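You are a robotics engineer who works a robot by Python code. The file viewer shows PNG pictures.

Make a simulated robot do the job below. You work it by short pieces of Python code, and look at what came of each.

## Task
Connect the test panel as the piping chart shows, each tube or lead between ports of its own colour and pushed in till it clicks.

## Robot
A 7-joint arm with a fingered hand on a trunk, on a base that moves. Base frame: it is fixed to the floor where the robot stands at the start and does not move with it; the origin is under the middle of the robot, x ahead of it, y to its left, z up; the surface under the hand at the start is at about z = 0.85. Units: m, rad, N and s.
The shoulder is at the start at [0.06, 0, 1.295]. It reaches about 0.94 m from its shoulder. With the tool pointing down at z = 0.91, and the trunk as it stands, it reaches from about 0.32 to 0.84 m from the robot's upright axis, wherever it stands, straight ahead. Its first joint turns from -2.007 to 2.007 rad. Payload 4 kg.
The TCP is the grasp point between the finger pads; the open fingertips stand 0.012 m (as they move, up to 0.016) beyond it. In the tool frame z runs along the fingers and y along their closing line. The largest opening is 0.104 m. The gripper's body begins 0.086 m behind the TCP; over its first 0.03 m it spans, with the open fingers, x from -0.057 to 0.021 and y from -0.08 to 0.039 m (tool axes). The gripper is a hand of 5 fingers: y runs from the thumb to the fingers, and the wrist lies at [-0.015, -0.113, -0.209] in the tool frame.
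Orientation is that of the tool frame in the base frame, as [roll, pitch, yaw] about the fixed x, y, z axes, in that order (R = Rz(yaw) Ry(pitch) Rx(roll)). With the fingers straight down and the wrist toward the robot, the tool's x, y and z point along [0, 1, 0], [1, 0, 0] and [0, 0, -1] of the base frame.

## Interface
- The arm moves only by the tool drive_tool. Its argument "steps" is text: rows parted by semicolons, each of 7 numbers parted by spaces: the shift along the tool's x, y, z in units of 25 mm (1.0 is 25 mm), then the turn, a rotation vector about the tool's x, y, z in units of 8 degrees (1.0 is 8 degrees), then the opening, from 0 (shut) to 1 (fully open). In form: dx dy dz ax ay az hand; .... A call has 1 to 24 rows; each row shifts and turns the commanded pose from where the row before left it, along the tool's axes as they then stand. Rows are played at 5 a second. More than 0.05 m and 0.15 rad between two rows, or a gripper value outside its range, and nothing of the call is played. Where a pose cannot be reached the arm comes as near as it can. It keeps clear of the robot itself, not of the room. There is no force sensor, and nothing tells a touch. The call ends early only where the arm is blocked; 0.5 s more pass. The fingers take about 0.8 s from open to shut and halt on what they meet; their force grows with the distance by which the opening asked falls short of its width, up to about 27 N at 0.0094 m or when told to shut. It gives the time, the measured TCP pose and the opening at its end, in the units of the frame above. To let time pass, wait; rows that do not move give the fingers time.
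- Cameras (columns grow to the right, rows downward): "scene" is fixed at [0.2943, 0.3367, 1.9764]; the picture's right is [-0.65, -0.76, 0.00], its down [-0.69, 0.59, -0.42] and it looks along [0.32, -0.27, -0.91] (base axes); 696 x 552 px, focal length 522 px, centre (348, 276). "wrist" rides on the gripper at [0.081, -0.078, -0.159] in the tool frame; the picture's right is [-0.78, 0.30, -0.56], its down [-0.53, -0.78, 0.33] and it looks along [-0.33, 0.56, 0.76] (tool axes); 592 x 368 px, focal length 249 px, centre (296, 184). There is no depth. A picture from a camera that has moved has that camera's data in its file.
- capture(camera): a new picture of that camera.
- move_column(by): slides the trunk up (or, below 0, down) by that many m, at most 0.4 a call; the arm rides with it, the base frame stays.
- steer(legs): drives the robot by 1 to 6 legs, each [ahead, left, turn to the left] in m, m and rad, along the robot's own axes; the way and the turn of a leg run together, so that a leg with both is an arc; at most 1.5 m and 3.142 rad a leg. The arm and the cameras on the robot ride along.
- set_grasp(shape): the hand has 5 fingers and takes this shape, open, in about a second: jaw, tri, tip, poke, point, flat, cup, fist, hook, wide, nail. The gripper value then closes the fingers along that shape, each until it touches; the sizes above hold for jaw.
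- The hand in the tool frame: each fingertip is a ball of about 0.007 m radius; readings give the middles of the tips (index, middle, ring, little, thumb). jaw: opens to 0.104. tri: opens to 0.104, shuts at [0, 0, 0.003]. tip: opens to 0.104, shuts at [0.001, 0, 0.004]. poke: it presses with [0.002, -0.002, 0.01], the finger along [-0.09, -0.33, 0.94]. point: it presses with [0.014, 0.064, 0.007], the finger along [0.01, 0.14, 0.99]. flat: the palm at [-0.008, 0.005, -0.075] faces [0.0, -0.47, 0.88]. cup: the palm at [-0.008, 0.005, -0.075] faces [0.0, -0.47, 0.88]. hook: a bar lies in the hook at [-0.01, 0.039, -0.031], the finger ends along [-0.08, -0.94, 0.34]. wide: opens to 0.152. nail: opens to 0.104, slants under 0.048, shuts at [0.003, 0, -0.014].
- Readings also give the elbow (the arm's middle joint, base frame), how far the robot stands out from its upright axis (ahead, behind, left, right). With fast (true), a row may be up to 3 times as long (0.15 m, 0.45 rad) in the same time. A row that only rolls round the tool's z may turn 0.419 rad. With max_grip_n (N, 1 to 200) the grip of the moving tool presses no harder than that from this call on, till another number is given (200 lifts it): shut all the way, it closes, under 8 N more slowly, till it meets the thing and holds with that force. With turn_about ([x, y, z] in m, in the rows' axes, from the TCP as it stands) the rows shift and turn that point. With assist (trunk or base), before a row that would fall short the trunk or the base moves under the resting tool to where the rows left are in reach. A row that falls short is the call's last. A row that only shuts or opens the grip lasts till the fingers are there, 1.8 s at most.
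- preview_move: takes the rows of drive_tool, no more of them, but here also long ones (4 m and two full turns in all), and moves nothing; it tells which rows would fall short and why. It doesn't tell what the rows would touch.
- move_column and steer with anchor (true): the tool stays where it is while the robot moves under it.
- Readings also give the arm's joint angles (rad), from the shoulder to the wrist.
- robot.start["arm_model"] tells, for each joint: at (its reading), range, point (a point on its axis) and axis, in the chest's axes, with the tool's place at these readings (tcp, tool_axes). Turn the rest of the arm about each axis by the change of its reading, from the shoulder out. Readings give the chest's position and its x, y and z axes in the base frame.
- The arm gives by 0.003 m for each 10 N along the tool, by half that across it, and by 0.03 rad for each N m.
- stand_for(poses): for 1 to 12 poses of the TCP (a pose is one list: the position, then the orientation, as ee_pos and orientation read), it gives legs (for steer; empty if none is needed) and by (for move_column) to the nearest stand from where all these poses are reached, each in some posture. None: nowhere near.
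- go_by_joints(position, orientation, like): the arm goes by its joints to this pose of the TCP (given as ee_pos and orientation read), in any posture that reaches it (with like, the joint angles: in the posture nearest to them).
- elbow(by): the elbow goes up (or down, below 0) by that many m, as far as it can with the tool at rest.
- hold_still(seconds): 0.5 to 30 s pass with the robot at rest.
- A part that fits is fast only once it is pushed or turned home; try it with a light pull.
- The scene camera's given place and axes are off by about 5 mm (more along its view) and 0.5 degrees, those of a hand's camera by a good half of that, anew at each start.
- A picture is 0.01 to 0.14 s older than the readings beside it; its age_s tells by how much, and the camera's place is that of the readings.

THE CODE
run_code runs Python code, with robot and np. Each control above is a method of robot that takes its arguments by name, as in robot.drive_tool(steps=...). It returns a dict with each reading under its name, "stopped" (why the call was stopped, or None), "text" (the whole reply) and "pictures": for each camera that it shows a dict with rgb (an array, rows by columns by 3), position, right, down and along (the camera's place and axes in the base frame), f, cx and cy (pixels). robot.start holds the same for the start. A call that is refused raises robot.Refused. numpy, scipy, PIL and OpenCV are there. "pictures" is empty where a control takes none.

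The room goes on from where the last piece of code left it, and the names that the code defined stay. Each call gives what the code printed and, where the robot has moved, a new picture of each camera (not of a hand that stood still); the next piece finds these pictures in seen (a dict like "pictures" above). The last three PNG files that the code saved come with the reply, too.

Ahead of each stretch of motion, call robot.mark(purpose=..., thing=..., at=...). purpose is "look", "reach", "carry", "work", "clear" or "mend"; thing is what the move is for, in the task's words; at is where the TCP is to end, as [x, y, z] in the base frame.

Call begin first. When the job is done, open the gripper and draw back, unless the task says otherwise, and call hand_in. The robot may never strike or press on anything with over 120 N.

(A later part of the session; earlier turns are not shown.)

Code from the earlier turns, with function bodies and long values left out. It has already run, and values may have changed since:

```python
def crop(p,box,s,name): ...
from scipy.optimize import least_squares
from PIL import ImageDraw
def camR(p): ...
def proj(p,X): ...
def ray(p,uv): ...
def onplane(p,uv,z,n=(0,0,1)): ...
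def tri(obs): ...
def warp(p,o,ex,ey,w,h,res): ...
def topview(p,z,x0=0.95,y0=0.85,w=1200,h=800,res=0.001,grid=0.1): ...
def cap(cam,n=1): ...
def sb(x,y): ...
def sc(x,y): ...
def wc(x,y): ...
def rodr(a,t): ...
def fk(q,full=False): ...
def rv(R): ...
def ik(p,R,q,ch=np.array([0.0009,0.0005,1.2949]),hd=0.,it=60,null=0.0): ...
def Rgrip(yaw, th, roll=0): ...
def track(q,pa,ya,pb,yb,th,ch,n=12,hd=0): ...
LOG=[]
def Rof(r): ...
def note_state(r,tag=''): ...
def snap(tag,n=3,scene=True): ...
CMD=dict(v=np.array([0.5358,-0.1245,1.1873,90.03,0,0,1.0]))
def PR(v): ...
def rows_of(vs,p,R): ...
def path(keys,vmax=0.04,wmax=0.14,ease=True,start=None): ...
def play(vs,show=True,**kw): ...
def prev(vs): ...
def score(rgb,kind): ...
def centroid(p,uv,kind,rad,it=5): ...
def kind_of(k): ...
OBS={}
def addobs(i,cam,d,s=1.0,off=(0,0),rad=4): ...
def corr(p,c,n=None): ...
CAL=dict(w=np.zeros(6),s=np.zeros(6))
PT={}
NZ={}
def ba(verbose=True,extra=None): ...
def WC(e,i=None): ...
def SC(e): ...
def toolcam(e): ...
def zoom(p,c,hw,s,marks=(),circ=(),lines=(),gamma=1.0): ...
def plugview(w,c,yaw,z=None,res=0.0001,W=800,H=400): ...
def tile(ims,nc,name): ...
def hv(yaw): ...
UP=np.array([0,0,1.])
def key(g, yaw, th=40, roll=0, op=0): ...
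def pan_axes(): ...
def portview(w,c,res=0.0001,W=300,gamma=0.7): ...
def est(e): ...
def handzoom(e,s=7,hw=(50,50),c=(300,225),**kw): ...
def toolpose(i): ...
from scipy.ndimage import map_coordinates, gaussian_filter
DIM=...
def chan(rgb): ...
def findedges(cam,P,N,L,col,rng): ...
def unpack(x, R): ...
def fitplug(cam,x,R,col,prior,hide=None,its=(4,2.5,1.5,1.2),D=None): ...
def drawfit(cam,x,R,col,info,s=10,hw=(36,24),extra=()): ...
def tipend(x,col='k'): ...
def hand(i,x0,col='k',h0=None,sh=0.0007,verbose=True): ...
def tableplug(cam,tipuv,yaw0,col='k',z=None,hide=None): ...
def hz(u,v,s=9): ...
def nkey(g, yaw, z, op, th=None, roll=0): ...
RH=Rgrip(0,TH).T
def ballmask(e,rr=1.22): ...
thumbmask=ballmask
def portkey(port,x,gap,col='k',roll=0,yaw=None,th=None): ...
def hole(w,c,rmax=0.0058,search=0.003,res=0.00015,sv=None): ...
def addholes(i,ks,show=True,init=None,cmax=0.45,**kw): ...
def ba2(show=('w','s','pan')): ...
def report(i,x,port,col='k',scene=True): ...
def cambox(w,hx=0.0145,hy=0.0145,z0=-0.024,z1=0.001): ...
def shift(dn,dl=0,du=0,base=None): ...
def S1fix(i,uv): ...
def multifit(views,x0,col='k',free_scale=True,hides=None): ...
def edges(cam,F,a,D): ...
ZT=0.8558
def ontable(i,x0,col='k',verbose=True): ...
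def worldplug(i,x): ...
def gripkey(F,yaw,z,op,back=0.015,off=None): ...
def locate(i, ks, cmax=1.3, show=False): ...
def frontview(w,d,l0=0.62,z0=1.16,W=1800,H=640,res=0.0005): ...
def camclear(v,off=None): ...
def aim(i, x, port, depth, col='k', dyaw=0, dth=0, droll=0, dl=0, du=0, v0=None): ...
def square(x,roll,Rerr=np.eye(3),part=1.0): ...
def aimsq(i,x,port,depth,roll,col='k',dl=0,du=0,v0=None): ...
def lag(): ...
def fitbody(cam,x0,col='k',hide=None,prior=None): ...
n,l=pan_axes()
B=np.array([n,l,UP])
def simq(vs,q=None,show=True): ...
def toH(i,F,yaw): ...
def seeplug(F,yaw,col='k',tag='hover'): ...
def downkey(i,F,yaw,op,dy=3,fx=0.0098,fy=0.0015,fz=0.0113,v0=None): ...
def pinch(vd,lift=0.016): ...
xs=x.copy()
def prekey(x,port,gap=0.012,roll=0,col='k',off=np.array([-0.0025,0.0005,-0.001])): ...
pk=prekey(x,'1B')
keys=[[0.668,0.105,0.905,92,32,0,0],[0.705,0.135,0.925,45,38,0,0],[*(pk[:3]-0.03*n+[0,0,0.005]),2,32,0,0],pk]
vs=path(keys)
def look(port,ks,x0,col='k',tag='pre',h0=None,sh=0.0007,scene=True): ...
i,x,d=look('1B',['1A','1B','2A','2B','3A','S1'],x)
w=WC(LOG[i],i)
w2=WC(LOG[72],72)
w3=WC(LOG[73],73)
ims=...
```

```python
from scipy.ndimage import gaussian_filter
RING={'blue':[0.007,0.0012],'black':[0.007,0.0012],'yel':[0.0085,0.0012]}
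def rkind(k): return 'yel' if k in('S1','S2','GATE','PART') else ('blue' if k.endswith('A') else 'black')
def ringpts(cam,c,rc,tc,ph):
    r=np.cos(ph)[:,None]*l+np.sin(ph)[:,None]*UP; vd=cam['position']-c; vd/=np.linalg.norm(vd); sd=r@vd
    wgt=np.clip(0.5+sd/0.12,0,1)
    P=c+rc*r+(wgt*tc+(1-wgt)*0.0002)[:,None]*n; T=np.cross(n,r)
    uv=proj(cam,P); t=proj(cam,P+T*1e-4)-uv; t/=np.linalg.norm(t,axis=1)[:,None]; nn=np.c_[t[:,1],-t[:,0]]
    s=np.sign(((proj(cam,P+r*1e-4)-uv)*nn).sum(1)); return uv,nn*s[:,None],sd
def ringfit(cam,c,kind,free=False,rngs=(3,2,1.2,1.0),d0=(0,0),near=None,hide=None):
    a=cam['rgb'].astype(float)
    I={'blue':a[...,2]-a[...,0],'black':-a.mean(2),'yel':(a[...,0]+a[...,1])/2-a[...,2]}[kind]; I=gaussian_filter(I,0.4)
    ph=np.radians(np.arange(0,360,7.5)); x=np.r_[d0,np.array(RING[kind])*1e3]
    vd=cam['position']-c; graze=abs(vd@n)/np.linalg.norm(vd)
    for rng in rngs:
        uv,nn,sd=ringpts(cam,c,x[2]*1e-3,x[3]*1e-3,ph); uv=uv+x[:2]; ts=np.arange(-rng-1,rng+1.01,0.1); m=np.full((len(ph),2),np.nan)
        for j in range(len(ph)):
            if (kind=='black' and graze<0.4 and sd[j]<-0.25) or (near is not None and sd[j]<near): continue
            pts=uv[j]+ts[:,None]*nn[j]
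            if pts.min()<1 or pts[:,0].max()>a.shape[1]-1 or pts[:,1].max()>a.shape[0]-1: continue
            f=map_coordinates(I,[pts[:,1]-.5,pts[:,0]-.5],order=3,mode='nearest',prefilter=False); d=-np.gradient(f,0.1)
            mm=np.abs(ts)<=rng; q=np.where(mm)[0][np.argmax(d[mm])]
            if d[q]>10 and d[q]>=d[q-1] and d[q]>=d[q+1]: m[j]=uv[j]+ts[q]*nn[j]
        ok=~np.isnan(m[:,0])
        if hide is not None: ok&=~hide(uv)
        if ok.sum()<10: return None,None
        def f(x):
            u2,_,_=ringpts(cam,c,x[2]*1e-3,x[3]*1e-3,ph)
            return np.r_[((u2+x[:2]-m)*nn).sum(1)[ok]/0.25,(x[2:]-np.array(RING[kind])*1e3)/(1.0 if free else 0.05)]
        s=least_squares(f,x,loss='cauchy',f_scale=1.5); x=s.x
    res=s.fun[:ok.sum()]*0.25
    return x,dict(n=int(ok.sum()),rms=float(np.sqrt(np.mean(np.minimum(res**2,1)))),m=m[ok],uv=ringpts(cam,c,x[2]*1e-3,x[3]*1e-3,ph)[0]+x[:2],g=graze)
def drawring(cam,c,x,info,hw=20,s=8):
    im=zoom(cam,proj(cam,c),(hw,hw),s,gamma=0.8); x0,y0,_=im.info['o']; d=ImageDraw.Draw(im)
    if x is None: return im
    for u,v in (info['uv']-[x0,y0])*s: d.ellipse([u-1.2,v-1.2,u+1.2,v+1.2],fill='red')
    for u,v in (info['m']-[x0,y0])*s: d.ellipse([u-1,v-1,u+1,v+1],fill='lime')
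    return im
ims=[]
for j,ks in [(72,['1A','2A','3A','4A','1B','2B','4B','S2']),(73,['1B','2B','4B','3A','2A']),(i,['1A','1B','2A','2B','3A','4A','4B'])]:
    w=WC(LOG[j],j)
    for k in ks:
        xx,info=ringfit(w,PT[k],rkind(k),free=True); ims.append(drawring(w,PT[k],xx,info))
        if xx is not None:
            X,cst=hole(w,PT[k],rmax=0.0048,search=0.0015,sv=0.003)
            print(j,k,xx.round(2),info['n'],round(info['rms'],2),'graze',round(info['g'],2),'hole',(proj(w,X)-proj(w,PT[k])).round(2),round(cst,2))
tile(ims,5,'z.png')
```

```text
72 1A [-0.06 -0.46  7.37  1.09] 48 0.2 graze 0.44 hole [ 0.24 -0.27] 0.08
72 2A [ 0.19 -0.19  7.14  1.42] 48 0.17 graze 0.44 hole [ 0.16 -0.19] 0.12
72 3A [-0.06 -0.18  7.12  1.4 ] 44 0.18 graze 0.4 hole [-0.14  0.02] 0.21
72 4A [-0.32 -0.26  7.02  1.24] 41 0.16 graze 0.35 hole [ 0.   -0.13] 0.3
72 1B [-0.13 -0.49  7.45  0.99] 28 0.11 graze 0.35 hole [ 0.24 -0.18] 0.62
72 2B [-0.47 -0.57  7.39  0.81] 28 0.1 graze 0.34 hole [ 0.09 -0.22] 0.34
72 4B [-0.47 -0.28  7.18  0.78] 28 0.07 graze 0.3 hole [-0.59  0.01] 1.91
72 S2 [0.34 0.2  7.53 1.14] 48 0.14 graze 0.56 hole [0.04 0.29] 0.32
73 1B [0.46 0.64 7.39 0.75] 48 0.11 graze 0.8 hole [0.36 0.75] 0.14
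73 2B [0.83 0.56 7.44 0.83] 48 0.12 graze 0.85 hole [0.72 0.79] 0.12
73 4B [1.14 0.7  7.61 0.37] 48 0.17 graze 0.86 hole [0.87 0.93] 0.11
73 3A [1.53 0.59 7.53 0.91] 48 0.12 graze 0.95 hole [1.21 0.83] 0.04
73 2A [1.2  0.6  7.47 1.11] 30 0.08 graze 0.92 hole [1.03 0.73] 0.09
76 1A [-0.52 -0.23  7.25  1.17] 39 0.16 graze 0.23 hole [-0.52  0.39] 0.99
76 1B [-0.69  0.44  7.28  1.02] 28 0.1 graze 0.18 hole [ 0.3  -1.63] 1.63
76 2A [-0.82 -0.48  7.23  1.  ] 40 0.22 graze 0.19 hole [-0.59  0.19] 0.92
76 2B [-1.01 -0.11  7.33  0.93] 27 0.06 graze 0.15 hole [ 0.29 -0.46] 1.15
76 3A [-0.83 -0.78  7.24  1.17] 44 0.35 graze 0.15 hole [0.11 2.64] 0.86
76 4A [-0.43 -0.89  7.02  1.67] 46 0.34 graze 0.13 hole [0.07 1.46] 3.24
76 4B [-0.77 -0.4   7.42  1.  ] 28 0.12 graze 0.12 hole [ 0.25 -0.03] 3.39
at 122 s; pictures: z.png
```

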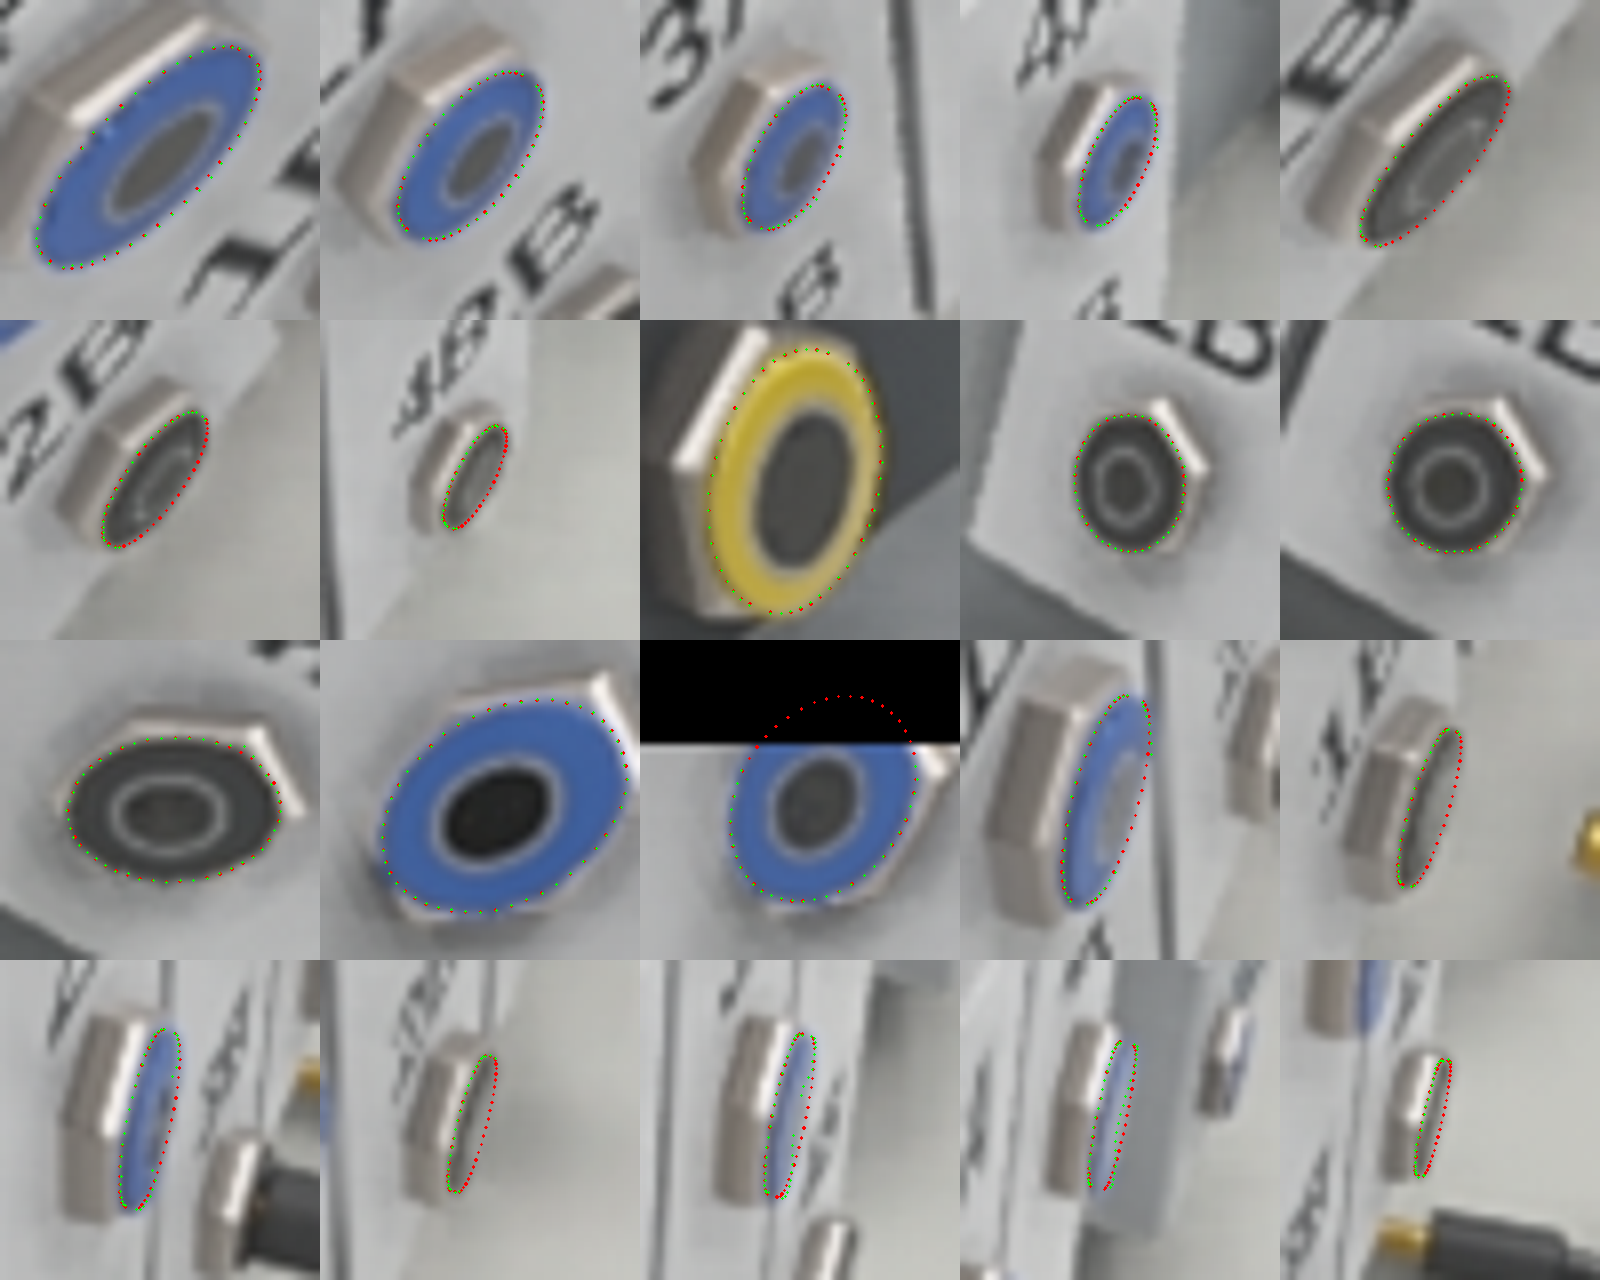

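```python
RING={'blue':[0.00725,0.0013],'black':[0.00735,0.0012],'yel':[0.0075,0.0013]}
USED={'3B'}
ALLP=['1A','2A','3A','4A','1B','2B','3B','4B','S1','S2','LlA','LlB','LuA','LuB','PART','RlA','RlB','RuA','RuB','GATE']
def locate(i,ks=None,show=False,rngs=(3,2,1.2,1.0),maxd=0.33,hide=None,doba=True):
    w=WC(LOG[i],i); ims=[]; out={}
    if ks is None:
        ks=[]
        for k in ALLP:
            dd=PT[k]-w['position']; uv=proj(w,PT[k])
            if k not in USED and dd@w['along']>0.02 and np.linalg.norm(dd)<maxd and 8<uv[0]<584 and 8<uv[1]<360 and dd@n/np.linalg.norm(dd)>0.1: ks.append(k)
    for k in ks:
        xx,info=ringfit(w,PT[k],rkind(k),rngs=rngs,hide=hide); OBS.pop((i,'w',k),None)
        ims.append(drawring(w,PT[k],xx,info))
        if xx is not None and info['rms']<0.33 and info['n']>=22: OBS[(i,'w',k)]=proj(w,PT[k])+xx[:2]; out[k]=xx[:2].round(1).tolist()
        else: out[k]=None
    if doba:
        ba(False); w=WC(LOG[i],i)
        print('found',out,'\nresid',{k:(proj(w,PT[k])-OBS[(i,'w',k)]).round(1).tolist() for k in ks if (i,'w',k) in OBS},'nz',(NZ.get(i,np.zeros(6))*1e3).round(1))
    if show and ims: tile(ims,4,'rings.png')
    return ims
import time; t0=time.time()
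locate(73,['1B','2B','4B','3A','2A']); locate(72,['1A','2A','3A','4A','1B','2B','4B','S2']); locate(i,['1A','1B','2A','2B','4B']); print(time.time()-t0)
x,info=hand(i,x,h0=0.0076); report(i,x,'1B',scene=False)
x2,info=hand(i,x,h0=0.0076,sh=0.01); print(info['sd']); report(i,x2,'1B',scene=False)
ba2()
```

```text
found {'1B': [0.3, 0.7], '2B': [0.7, 0.6], '4B': [1.0, 0.9], '3A': [1.4, 0.7], '2A': [1.1, 0.7]} 
resid {'1B': [0.2, -0.1], '2B': [-0.0, 0.0], '4B': [0.1, 0.0], '3A': [-0.1, 0.1], '2A': [-0.1, -0.1]} nz [-0.2 -0.3  0.2 -0.1  0.   0.1]
found {'1A': [0.2, -0.4], '2A': [0.2, -0.2], '3A': [-0.1, -0.2], '4A': [-0.2, -0.2], '1B': [0.1, -0.4], '2B': [-0.0, -0.4], '4B': [-0.0, -0.1], 'S2': [0.5, 0.2]} 
resid {'1A': [0.1, -0.0], '2A': [-0.0, -0.1], '3A': [0.1, 0.1], '4A': [0.2, 0.2], '1B': [-0.0, 0.0], '2B': [0.1, 0.1], '4B': [-0.0, -0.1], 'S2': [-0.2, -0.1]} nz [-0.   0.  -0.3  0.2 -0.5  0.3]
found {'1A': [-0.3, -0.2], '1B': [-0.3, 0.5], '2A': [-0.7, -0.4], '2B': [-0.6, 0.1], '4B': [-0.5, -0.3]} 
resid {'1A': [-0.1, 0.0], '1B': [-0.1, -0.2], '2A': [0.1, 0.2], '2B': [0.1, -0.1], '4B': [0.1, 0.1]} nz [ 0.1 -0.   0.5  0.1 -0.4 -0.6]
28.073031902313232
in hand [10.3  3.   8.9] [0.9 5.4] {'end': (5, 0.06), 'body': (10, -0.05), 'front': (6, -0.12), 'tip': (16, -0.12), 'rim': (5, -0.0), 'rear': (3, 0.02)} tips [[-3.5, -9.1, 12.8], [-4.6, 12.9, 14.8]]
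tip end - hole (in, left, up) mm [-13.1  -0.3   2.1]  heading/pitch deg [-3.   3.5]
in hand [10.3  3.1  9.1] [0.9 5.3] {'end': (5, 0.08), 'body': (11, -0.05), 'front': (6, -0.12), 'tip': (16, -0.11), 'rim': (5, 0.01), 'rear': (3, 0.08)} tips [[-3.5, -9.1, 12.8], [-4.6, 12.9, 14.8]]
[0.0001 0.0003 0.0007 0.0098 0.019 ]
tip end - hole (in, left, up) mm [-13.1  -0.2   2.3]  heading/pitch deg [-3.   3.3]
2 w rms 0.22 [('4B', array([ 0.6, -0.7]))]
w [-0.0031  0.0029  0.0047  0.0077 -0.0007  0.0015] [0.0004 0.0006 0.0009 0.0009 0.0011 0.0015] 
s [ 0.0024  0.0052  0.0016 -0.0076  0.002  -0.0047] [0.0028 0.0028 0.0015 0.0024 0.0023 0.0017] 
pan -6.15214443222439 [0.7898 0.7898 0.8572] [0.002  0.0004 0.0007 0.0012]
at 122 s; pictures: none, as the robot has not moved
```

```python
def pnp(i):
    ks=[k[2] for k in OBS if k[0]==i and k[1]=='w']
    if not ks: return
    P=np.array([PT[k] for k in ks]); U=np.array([OBS[(i,'w',k)] for k in ks])
    s=least_squares(lambda z:np.r_[((proj(corr(LOG[i]['w'],CAL['w'],z),P)-U)/0.25).ravel(),z[:3]/0.0006,z[3:]/0.001],np.zeros(6),loss='soft_l1',f_scale=2,x_scale=0.001); NZ[i]=s.x
    w=WC(LOG[i],i); print('resid',{k:r.round(1).tolist() for k,r in zip(ks,proj(w,P)-U)},'nz',(s.x*1e3).round(1))
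def plugmask(i,x,col='k'):
    tc=toolcam(LOG[i]); F,a=unpack(x,RH); P=np.array([F+a*t for t in np.linspace(-0.02,DIM[col]['lt'],30)]); U=proj(tc,P); sc=tc['f']/np.linalg.norm(F-tc['position'])
    rr=np.array([(DIM[col]['rt'] if t>0.002 else DIM[col]['rb'])*sc+1.5 for t in np.linspace(-0.02,DIM[col]['lt'],30)])
    return lambda uv:(np.linalg.norm(np.atleast_2d(uv)[:,None]-U[None],axis=2)<rr[None]).any(1)
def look(port,x0,ks=None,col='k',tag='pre',h0=None,sh=0.0007,full=False,**kw):
    e=snap(tag+port); i=len(LOG)-1
    x,info=hand(i,x0,col,h0=h0,sh=sh)
    locate(i,ks,doba=full,hide=plugmask(i,x,col),**kw)
    if not full: pnp(i)
    d,F,a=report(i,x,port,col,False)
    tc=toolcam(e); p,R=toolpose(i); Pt=R.T@(PT[port]-p)
    drawfit(tc,x,RH,col,info,s=9,hw=(60,40),extra=[Pt]).save('fit.png')
    print('lag',lag()); return i,x,d
xs=x.copy(); xs[2]=0.0079
v=aimsq(i,x,'1B',-3,0); print(v.round(4),camclear(v),camclear(shift(20,base=v)))
robot.mark(purpose='work',thing='black tube into port 1B',at=[float(a) for a in shift(16,base=v)[:3]])
r=play(path([v],vmax=0.008))
i,x,d=look('1B',x,['1A','1B','2A','2B','4B'])
```

```text
[ 0.7856  0.145   0.9108 -7.3313 24.5872  0.      0.    ] 26.1 16.8
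t 122.5 pos [0.7841 0.1439 0.9097] err mm [-1.5 -1.1 -1.1] deg [ 0.12 -0.12 -0.23] open 0.0047 q [-0.57  1.12 -0.42  1.42  2.55 -0.72 -0.45] elb [0.467, 0.2883, 1.3569] chest [0.1416, 0.1225, 1.205]
in hand [10.3  3.1  9.3] [1.4 7.1] {'end': (5, 0.01), 'body': (11, -0.06), 'front': (6, 0.03), 'tip': (16, -0.11), 'rim': (5, 0.03), 'rear': (3, 0.08)} tips [[-3.5, -9.1, 12.8], [-4.6, 12.9, 14.8]]
resid {'1A': [0.1, 0.1], '1B': [-0.1, -0.1], '2B': [0.1, 0.2], '4B': [-0.0, -0.1]} nz [ 0.3  1.1  0.1  0.3 -0.1 -0. ]
tip end - hole (in, left, up) mm [-2.4  0.3  1.5]  heading/pitch deg [-0.   1.7]
lag [-1.4 -1.3 -1.1]
at 123 s; pictures: scene, wrist, fit.png
```

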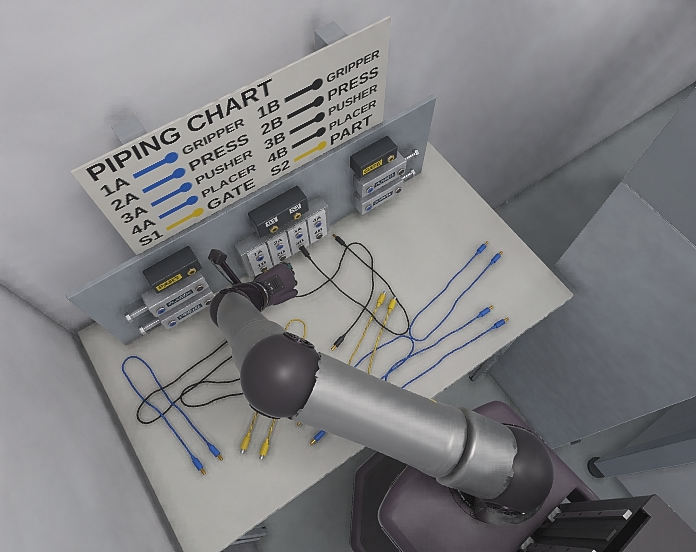

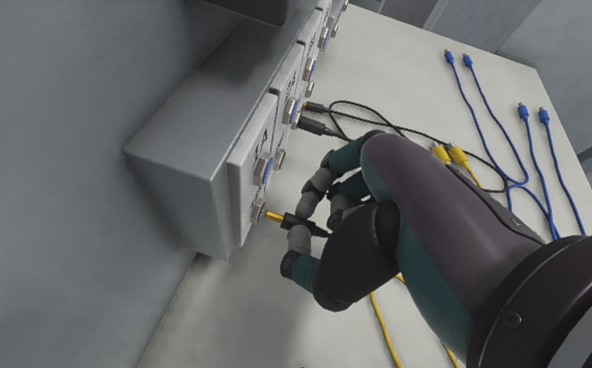

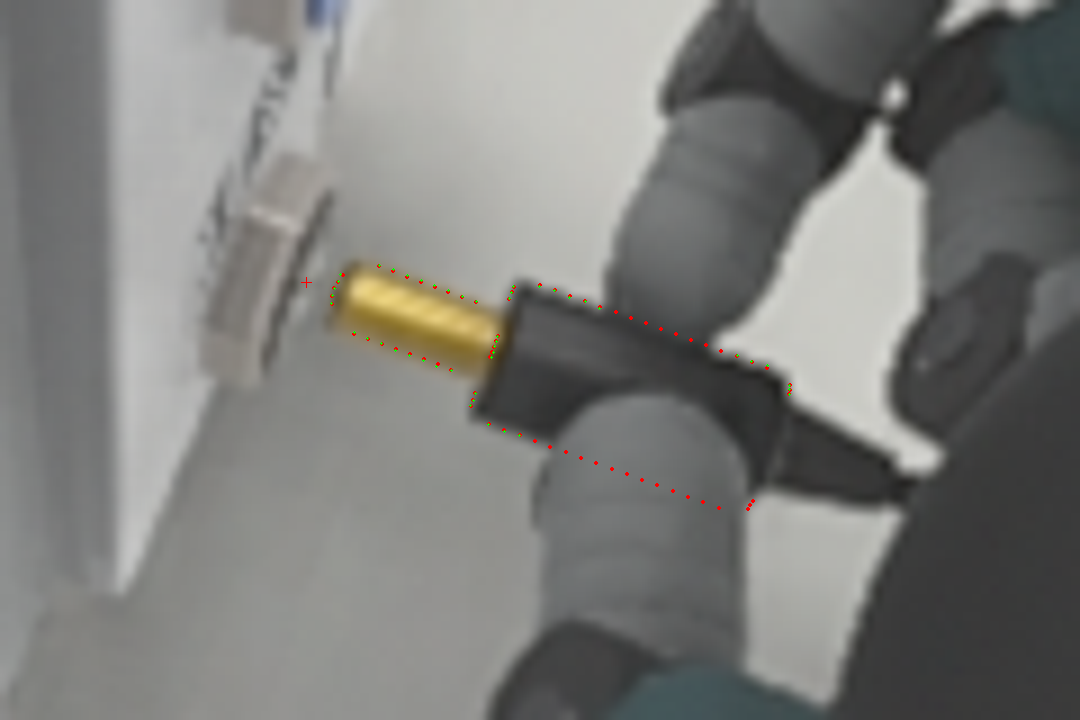

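```python
r=play([shift(1,-0.15,-1.1),shift(4,-0.15,-1.1),shift(7,-0.15,-1.1)],max_grip_n=27)
def depth(port,x0,col='k',ks=None,tag='in',save=True):
    e=snap(tag+port); i=len(LOG)-1
    locate(i,ks,doba=False,hide=plugmask(i,x0,col)); pnp(i)
    w=WC(e,i); p,R=toolpose(i); F,a=unpack(x0,RH); F=p+R@F; a=R@a; Fb=B@F; ab=B@a
    xb0=np.r_[F,np.arctan2(ab[1],ab[0]),np.arcsin(ab[2])]
    return i,w,xb0
e=snap('in1B'); i=len(LOG)-1; print(lag())
locate(i,['1A','2B','4B'],doba=False); pnp(i)
tc=toolcam(e); xb,info=fitbody(tc,x,'k',thumbmask(e),lambda u:[(u[2]-x[2])/0.001,(u[4]-x[4])/0.05]) if False else hand(i,x)
d,F,a=report(i,xb,'1B',scene=False); drawfit(tc,xb,RH,'k',info,s=9,hw=(60,40)).save('fit.png')
```

```text
t 123.8 pos [0.7906 0.1444 0.9094] err mm [-1.9  0.3 -0.3] deg [ 0.12 -0.12 -0.23] open 0.0041 q [-0.52  1.12 -0.36  1.4   2.48 -0.75 -0.42] elb [0.4711, 0.2767, 1.3608] chest [0.1414, 0.1224, 1.2051]
[-2.   0.  -0.3]
resid {'2B': [0.2, -0.1], '4B': [-0.2, 0.3]} nz [0.2 1.1 0.6 0.9 0.1 0.1]
in hand [9.5 3.  9.4] [1.6 8.6] {'end': (1, 1.2), 'body': (9, -0.08), 'front': (6, 0.02), 'tip': (15, -0.09), 'rim': (5, -0.01), 'rear': (4, 0.1)} tips [[-3.6, -9.1, 11.3], [-5.2, 12.4, 14.0]]
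tip end - hole (in, left, up) mm [ 2.9 -0.3 -0.4]  heading/pitch deg [0.1 3.4]
at 124 s; pictures: scene, wrist, fit.png
```

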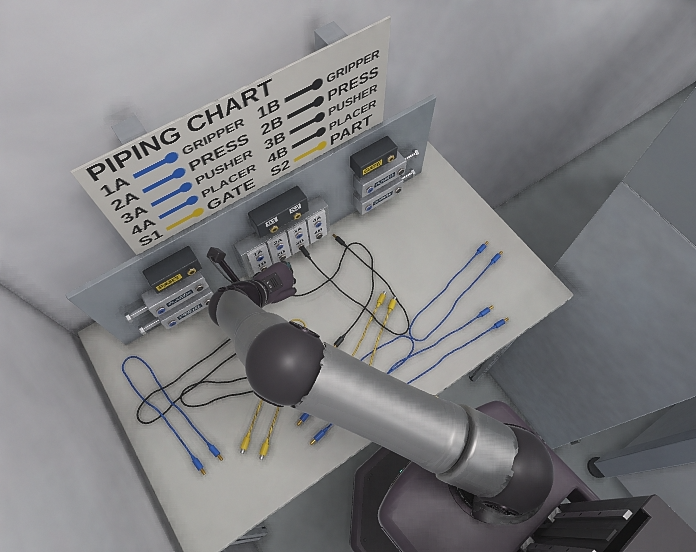

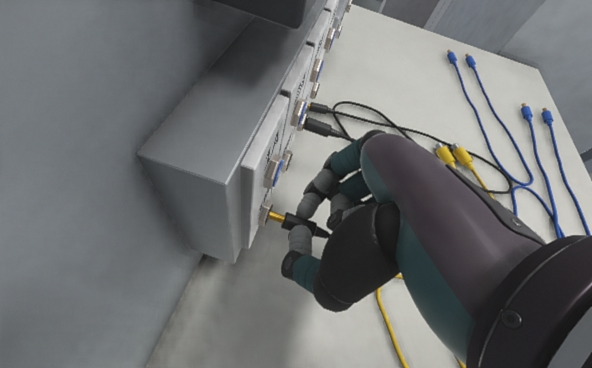

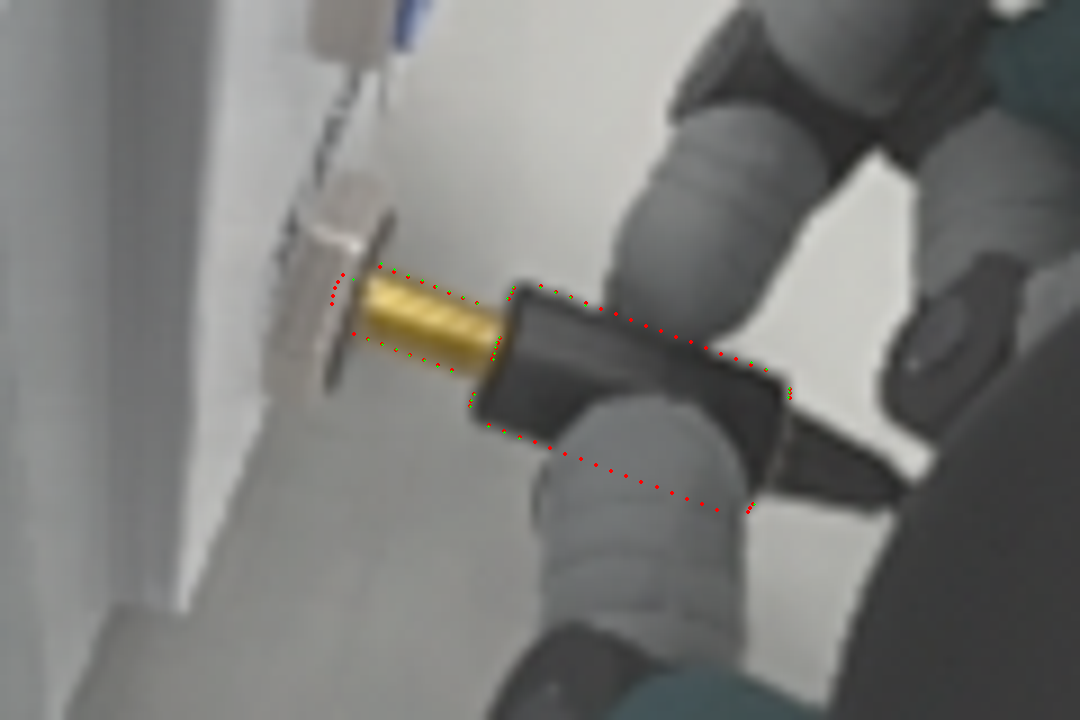

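```python
def inlook(port,x0,ks,col='k',h0=None):
    e=snap('in'+port); i=len(LOG)-1
    locate(i,ks,doba=False,hide=plugmask(i,x0,col)); pnp(i); tc=toolcam(e); p,R=toolpose(i); h0=xs[2] if h0 is None else h0
    tm=thumbmask(e); Pt=R.T@(PT[port]-p); nt=R.T@n
    u0=proj(tc,Pt); dn=proj(tc,Pt-0.005*nt)-u0; sc=np.linalg.norm(dn)/5; dn/=np.linalg.norm(dn)
    hide=lambda uv: tm(uv)|((uv-u0)@dn<1.5*sc)
    x,info=fitplug(tc,x0,RH,col,lambda x:[(x[2]-0.0105*np.sin(x[4])-h0)/0.0007,(x[4]-x0[4])/0.03],hide,its=(5,3,2,1.5,1.2))
    print('in hand',(x[:3]*1e3).round(1),np.degrees(x[3:]).round(1),'tips',(e['tips'][[0,4]]@RH*1e3).round(1).tolist(),'lag',lag())
    d,F,a=report(i,x,port,col,False); print('body gap mm',round((DIM[col]['lt']-d[0])*1e3,1))
    drawfit(tc,x,RH,col,info,s=9,hw=(60,40),extra=[Pt]).save('fit.png'); return i,x,d
r=play([shift(2),shift(4)])
i,xb,d=inlook('1B',xb,['1A','1B','2B','4B'])
```

```text
t 124.7 pos [0.7948 0.1442 0.908 ] err mm [-1.7  0.5 -1.7] deg [ 0.22 -0.14 -0.24] open 0.0034 q [-0.51  1.13 -0.35  1.38  2.48 -0.76 -0.42] elb [0.4762, 0.274, 1.3546] chest [0.1414, 0.1224, 1.2051]
resid {'1A': [0.0, -0.2], '2B': [-0.1, 0.6]} nz [-0.1  1.4  0.2  1.   0.1 -0. ]
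in hand [6.7 2.  5.9] [ 2.  10.8] tips [[-3.6, -9.1, 11.3], [-7.9, 11.9, 13.0]] lag [-1.8  0.3 -1.7]
tip end - hole (in, left, up) mm [ 3.8 -1.2 -2.5]  heading/pitch deg [0.4 5.5]
body gap mm 9.7
at 125 s; pictures: scene, wrist, fit.png
```

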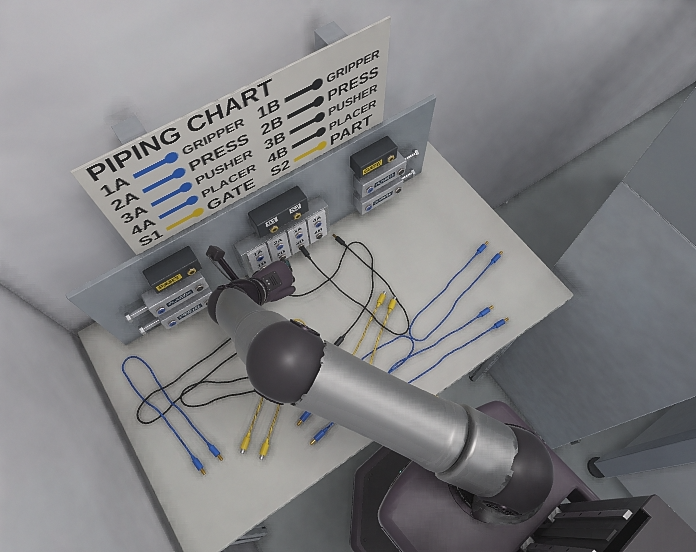

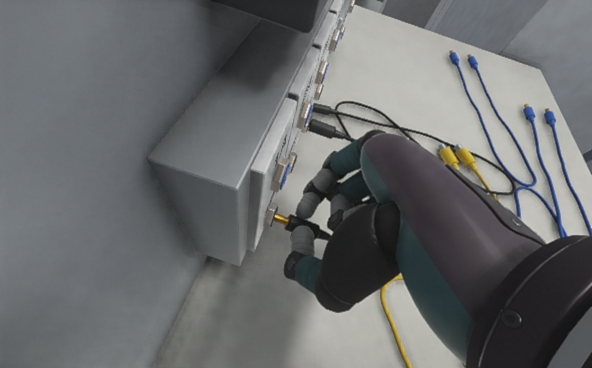

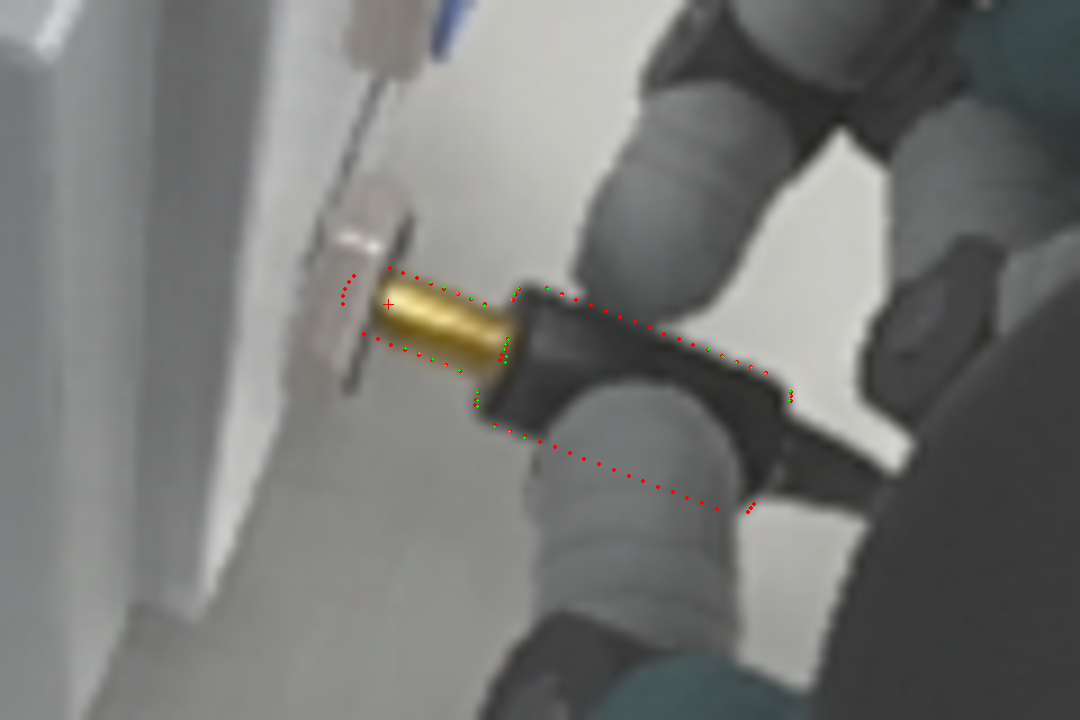

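```python
e=LOG[i]; tc=toolcam(e); tm=thumbmask(e); p,R=toolpose(i); Pt=R.T@(PT['1B']-p); nt=R.T@n
u0=proj(tc,Pt); dn=proj(tc,Pt-0.005*nt)-u0; sc=np.linalg.norm(dn)/5; dn/=np.linalg.norm(dn)
hide=lambda uv: tm(uv)|((uv-u0)@dn<1.5*sc)
ims=[]
for p0,h0 in [(20,0.005),(30,0.005),(35,0.002)]:
    x0=np.array([0.0065,0.002,h0,np.radians(5),np.radians(p0)])
    xx,info=fitplug(tc,x0,RH,'k',lambda x:[(x[2]-h0)/0.004,(x[4]-x0[4])/0.3],hide,its=(4,3,2,1.5,1.2))
    print((xx[:3]*1e3).round(1),np.degrees(xx[3:]).round(1),info['res']); report(i,xx,'1B',scene=False); ims.append(drawfit(tc,xx,RH,'k',info,s=9,hw=(40,30),extra=[Pt]))
s=SC(e); ims.append(zoom(s,proj(s,PT['1B']),(24,18),15,gamma=0.7,marks=[PT['1B']]))
tile(ims,2,'z.png')
```

```text
[6.7 1.9 5.6] [ 2.5 11.8] {np.str_('body'): (10, -0.02), np.str_('front'): (6, 0.0), np.str_('tip'): (11, -0.01), np.str_('rim'): (5, -0.11), np.str_('rear'): (3, 0.05)}
tip end - hole (in, left, up) mm [ 3.7 -1.3 -2.6]  heading/pitch deg [0.9 6.5]
[6.7 1.9 5.6] [ 2.5 11.8] {np.str_('body'): (10, -0.02), np.str_('front'): (6, 0.01), np.str_('tip'): (11, -0.01), np.str_('rim'): (5, -0.11), np.str_('rear'): (3, 0.05)}
tip end - hole (in, left, up) mm [ 3.7 -1.3 -2.6]  heading/pitch deg [0.9 6.5]
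[6.7 1.8 5.4] [ 2.5 11.8] {np.str_('body'): (10, -0.03), np.str_('front'): (6, -0.0), np.str_('tip'): (11, -0.01), np.str_('rim'): (5, -0.12), np.str_('rear'): (3, 0.04)}
tip end - hole (in, left, up) mm [ 3.7 -1.3 -2.8]  heading/pitch deg [0.9 6.5]
at 125 s; pictures: z.png
```

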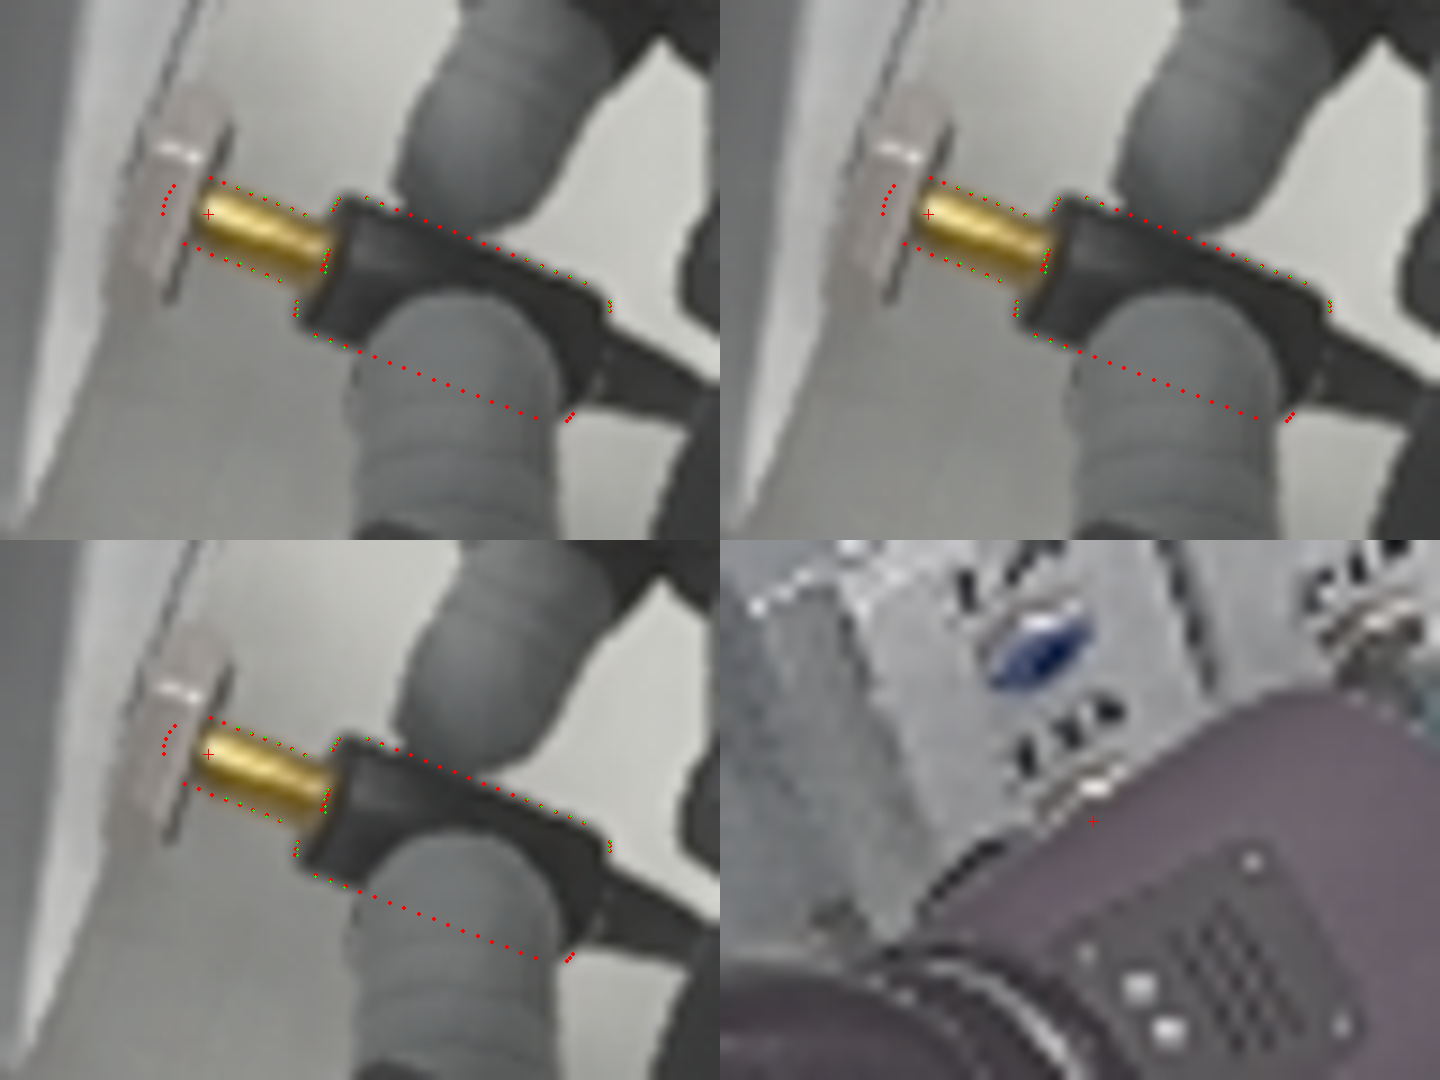

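```python
v0=CMD['v'].copy()
k1=shift(-12,0,0.5); k2=shift(-32,2,-25); k2[4]=26; k3=shift(-42,3,0); k3[2]=0.8515; k3[4]=26
robot.mark(purpose='mend',thing='black tube for port 1B: deeper grip',at=[float(a) for a in k3[:3]])
vs=[shift(-3,0,0.5)]+path([k1,k2,k3],vmax=0.018,start=shift(-3,0,0.5))
r=play(vs,max_grip_n=5)
e=snap('down'); i=len(LOG)-1
x,info=hand(i,np.r_[0.0067,0.002,0.0055,0.03,0.08],h0=0.005,sh=0.003); print(worldplug(i,x)); drawfit(toolcam(e),x,RH,'k',info,s=9,hw=(60,40)).save('fit.png')
```

```text
t 126.6 pos [0.7533 0.1515 0.8508] err mm [-1.8  0.3 -0.7] deg [ 0.09  0.09 -0.19] open 0.0044 q [-0.6   1.22 -0.38  1.48  2.42 -0.65 -0.21] elb [0.4721, 0.3056, 1.3263] chest [0.1415, 0.1225, 1.2051]
in hand [7.3 3.8 5.4] [3.9 3.1] {'end': (5, -0.05), 'body': (7, 0.05), 'front': (4, 0.08), 'tip': (8, -0.11), 'rim': (5, 0.02), 'rear': (3, 0.08)} tips [[-2.9, -9.2, 13.3], [-6.0, 12.6, 13.3]]
(array([0.7596, 0.1548, 0.856 ]), np.float64(-3.607921748992896))
at 127 s; pictures: scene, wrist, fit.png
```

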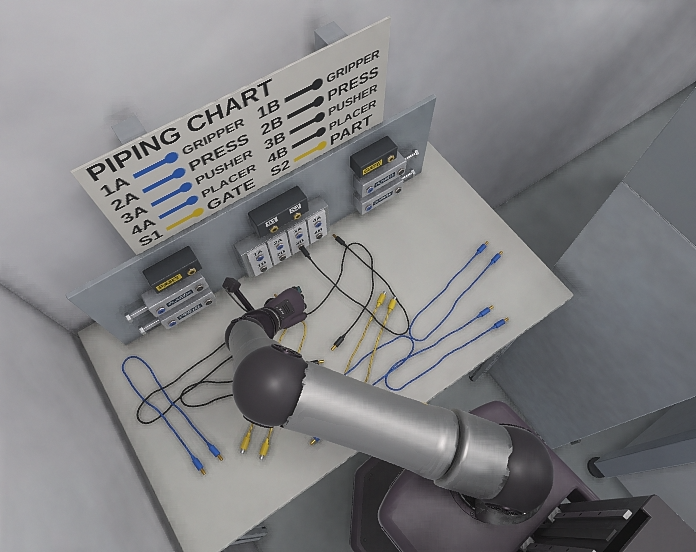

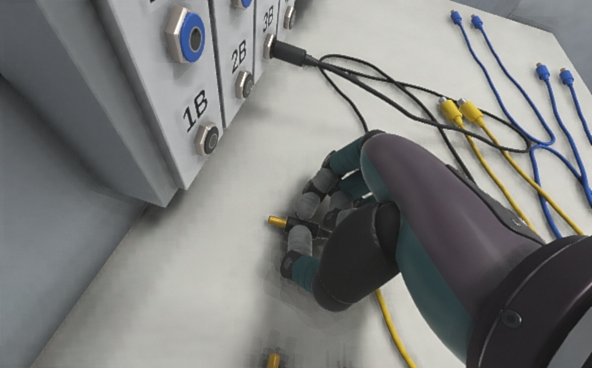

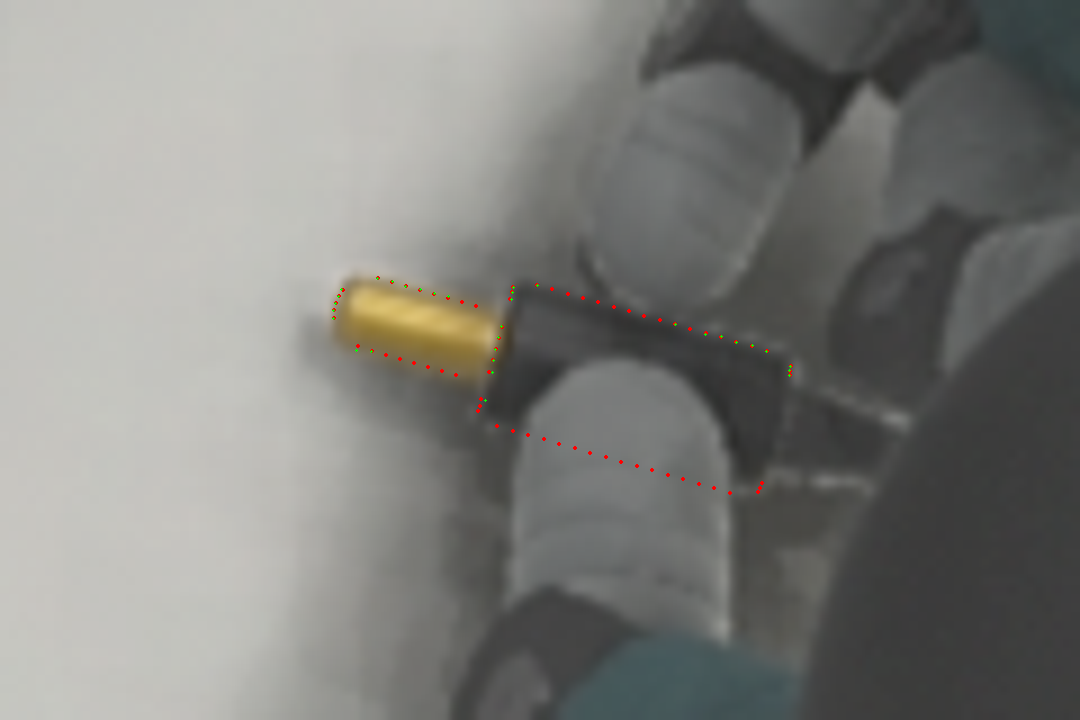

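```python
F2,y2=worldplug(i,x); F2[2]=ZT
v=CMD['v'].copy(); v[6]=0.21
vd=downkey(i,F2,y2,0.21,dy=3,fz=0.0118); print(vd.round(4))
r=play([v,(v+vd)/2,vd],max_grip_n=200)
i,x,F2,y2=seeplug(F2,y2)
```

```text
[ 0.7533  0.153   0.8444 -0.3986 30.      0.      0.21  ]
t 128.4 pos [0.7522 0.1536 0.8451] err mm [-1.1  0.6  0.7] deg [-0.23  0.09  0.21] open 0.022 q [-0.71  1.26 -0.51  1.57  2.32 -0.45 -0.08] elb [0.4554, 0.3381, 1.3099] chest [0.1406, 0.1223, 1.2044]
on table [ 6.   0.3 10.9] [-61.1  -0.1] {'rim': (1, 0.64), 'front': (3, -0.09), 'body': (4, -0.03)} tips [[-5.1, -18.3, 12.6], [-6.0, 19.8, 14.1]]
plug front [0.7549 0.1551 0.8558] heading -61.3 moved mm [-4.6  0.2 -0. ]
at 128 s; pictures: scene, wrist, fit.png
```

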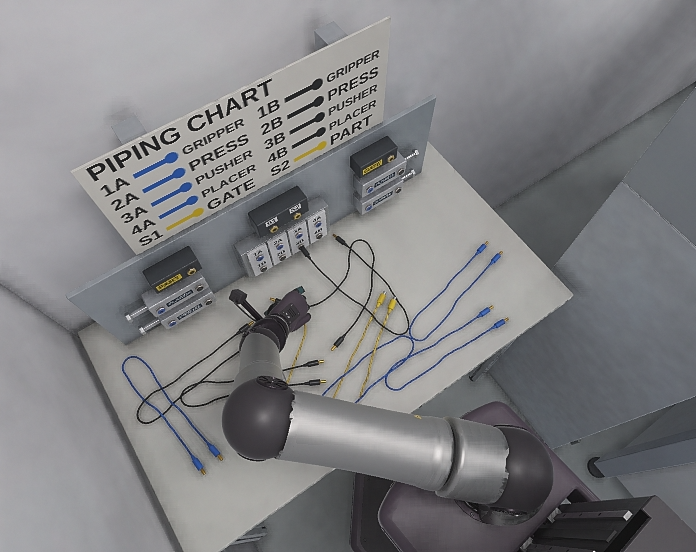

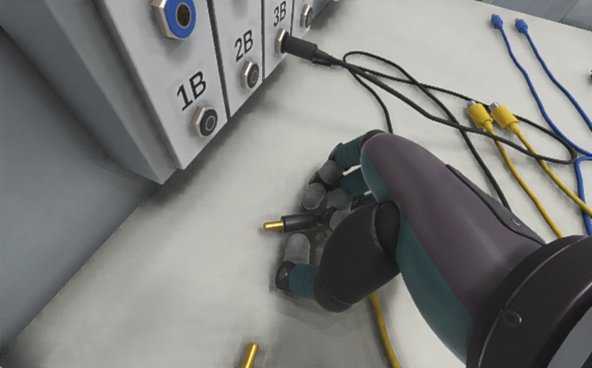

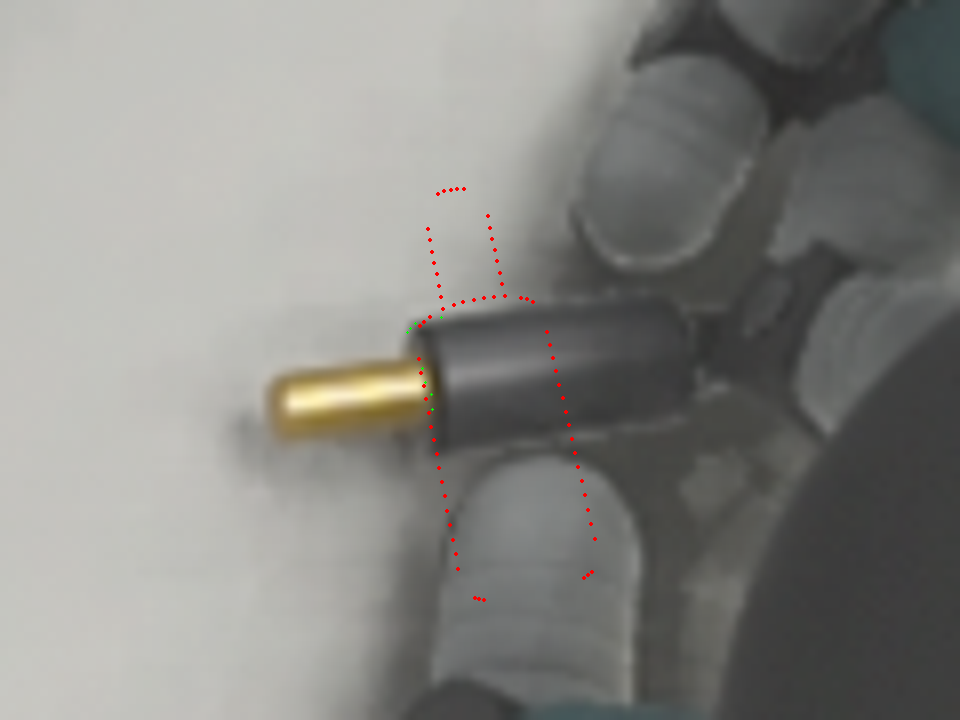

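```python
from scipy import ndimage as ndi
def brass(cam,uv,rad=25,thr=45):
    a=cam['rgb'].astype(float); Y=(a[...,0]+a[...,1])/2-a[...,2]; lab,N=ndi.label(Y>thr); best=None
    for k,sl in enumerate(ndi.find_objects(lab)):
        m=lab==k+1
        if m.sum()<6 or m.sum()>900: continue
        yy,xx=np.nonzero(m); c=np.array([xx.mean()+.5,yy.mean()+.5]); dd=np.linalg.norm(c-uv)
        if dd<rad and (best is None or dd<best[0]): best=(dd,c)
    return None if best is None else best[1]
def seeplug(F,yaw,col='k',tag='hover',i=None,span=45,rad=25):
    if i is None: snap(tag); i=len(LOG)-1
    e=LOG[i]; w=WC(e,i); F=np.array(F); lt=DIM[col]['lt']
    c=brass(w,proj(w,F+hv(yaw)*lt/2),rad); M=onplane(w,c,ZT); best=None
    a=w['rgb'].astype(float); Dk=-a.mean(2) if col=='k' else a[...,2]-a[...,0]
    sc=[]
    ys=np.arange(yaw-span,yaw+span+1,2.)
    for yw in ys:
        P=np.array([M-hv(yw)*(lt/2+t)+np.cross(UP,hv(yw))*s_ for t in np.linspace(0.001,0.022,12) for s_ in (-0.004,0,0.004)]); U=proj(w,P)
        sc.append(map_coordinates(Dk,[U[:,1]-.5,U[:,0]-.5],order=1).mean())
    out=[]
    for yw in {round(float(ys[np.argmax(sc)])),round(yaw)}:
        try:
            x,info=ontable(i,toH(i,M-hv(yw)*lt/2,yw),col,verbose=False); out.append((len(info['m'])-20*np.mean([abs(v[1]) for v in info['res'].values()]),x,info))
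        except Exception as ex: pass
    _,x,info=max(out,key=lambda t:t[0]); F2,y2=worldplug(i,x)
    print('on table',(x[:3]*1e3).round(1),np.degrees(x[3:]).round(1),{str(k):v for k,v in info['res'].items()},'tips',(e['tips'][[0,4]]@RH*1e3).round(1).tolist())
    print('plug front',F2.round(4),'heading',round(y2,1),'moved mm',((F2-F)*1e3).round(1))
    drawfit(toolcam(e),x,RH,col,info,s=8,hw=(60,45)).save('fit.png')
    return i,x,F2,y2
i,x,F2,y2=seeplug([0.76,0.157,ZT],24,i=i)
```

```text
on table [ 8.9  7.6 11. ] [29.4  0.3] {'end': (5, -0.15), 'body': (18, 0.15), 'front': (5, -0.01), 'tip': (15, -0.15), 'rim': (5, 0.15)} tips [[-5.1, -18.3, 12.6], [-6.0, 19.8, 14.1]]
plug front [0.7579 0.1624 0.8558] heading 29.1 moved mm [-2.1  5.4  0. ]
at 128 s; pictures: fit.png
```

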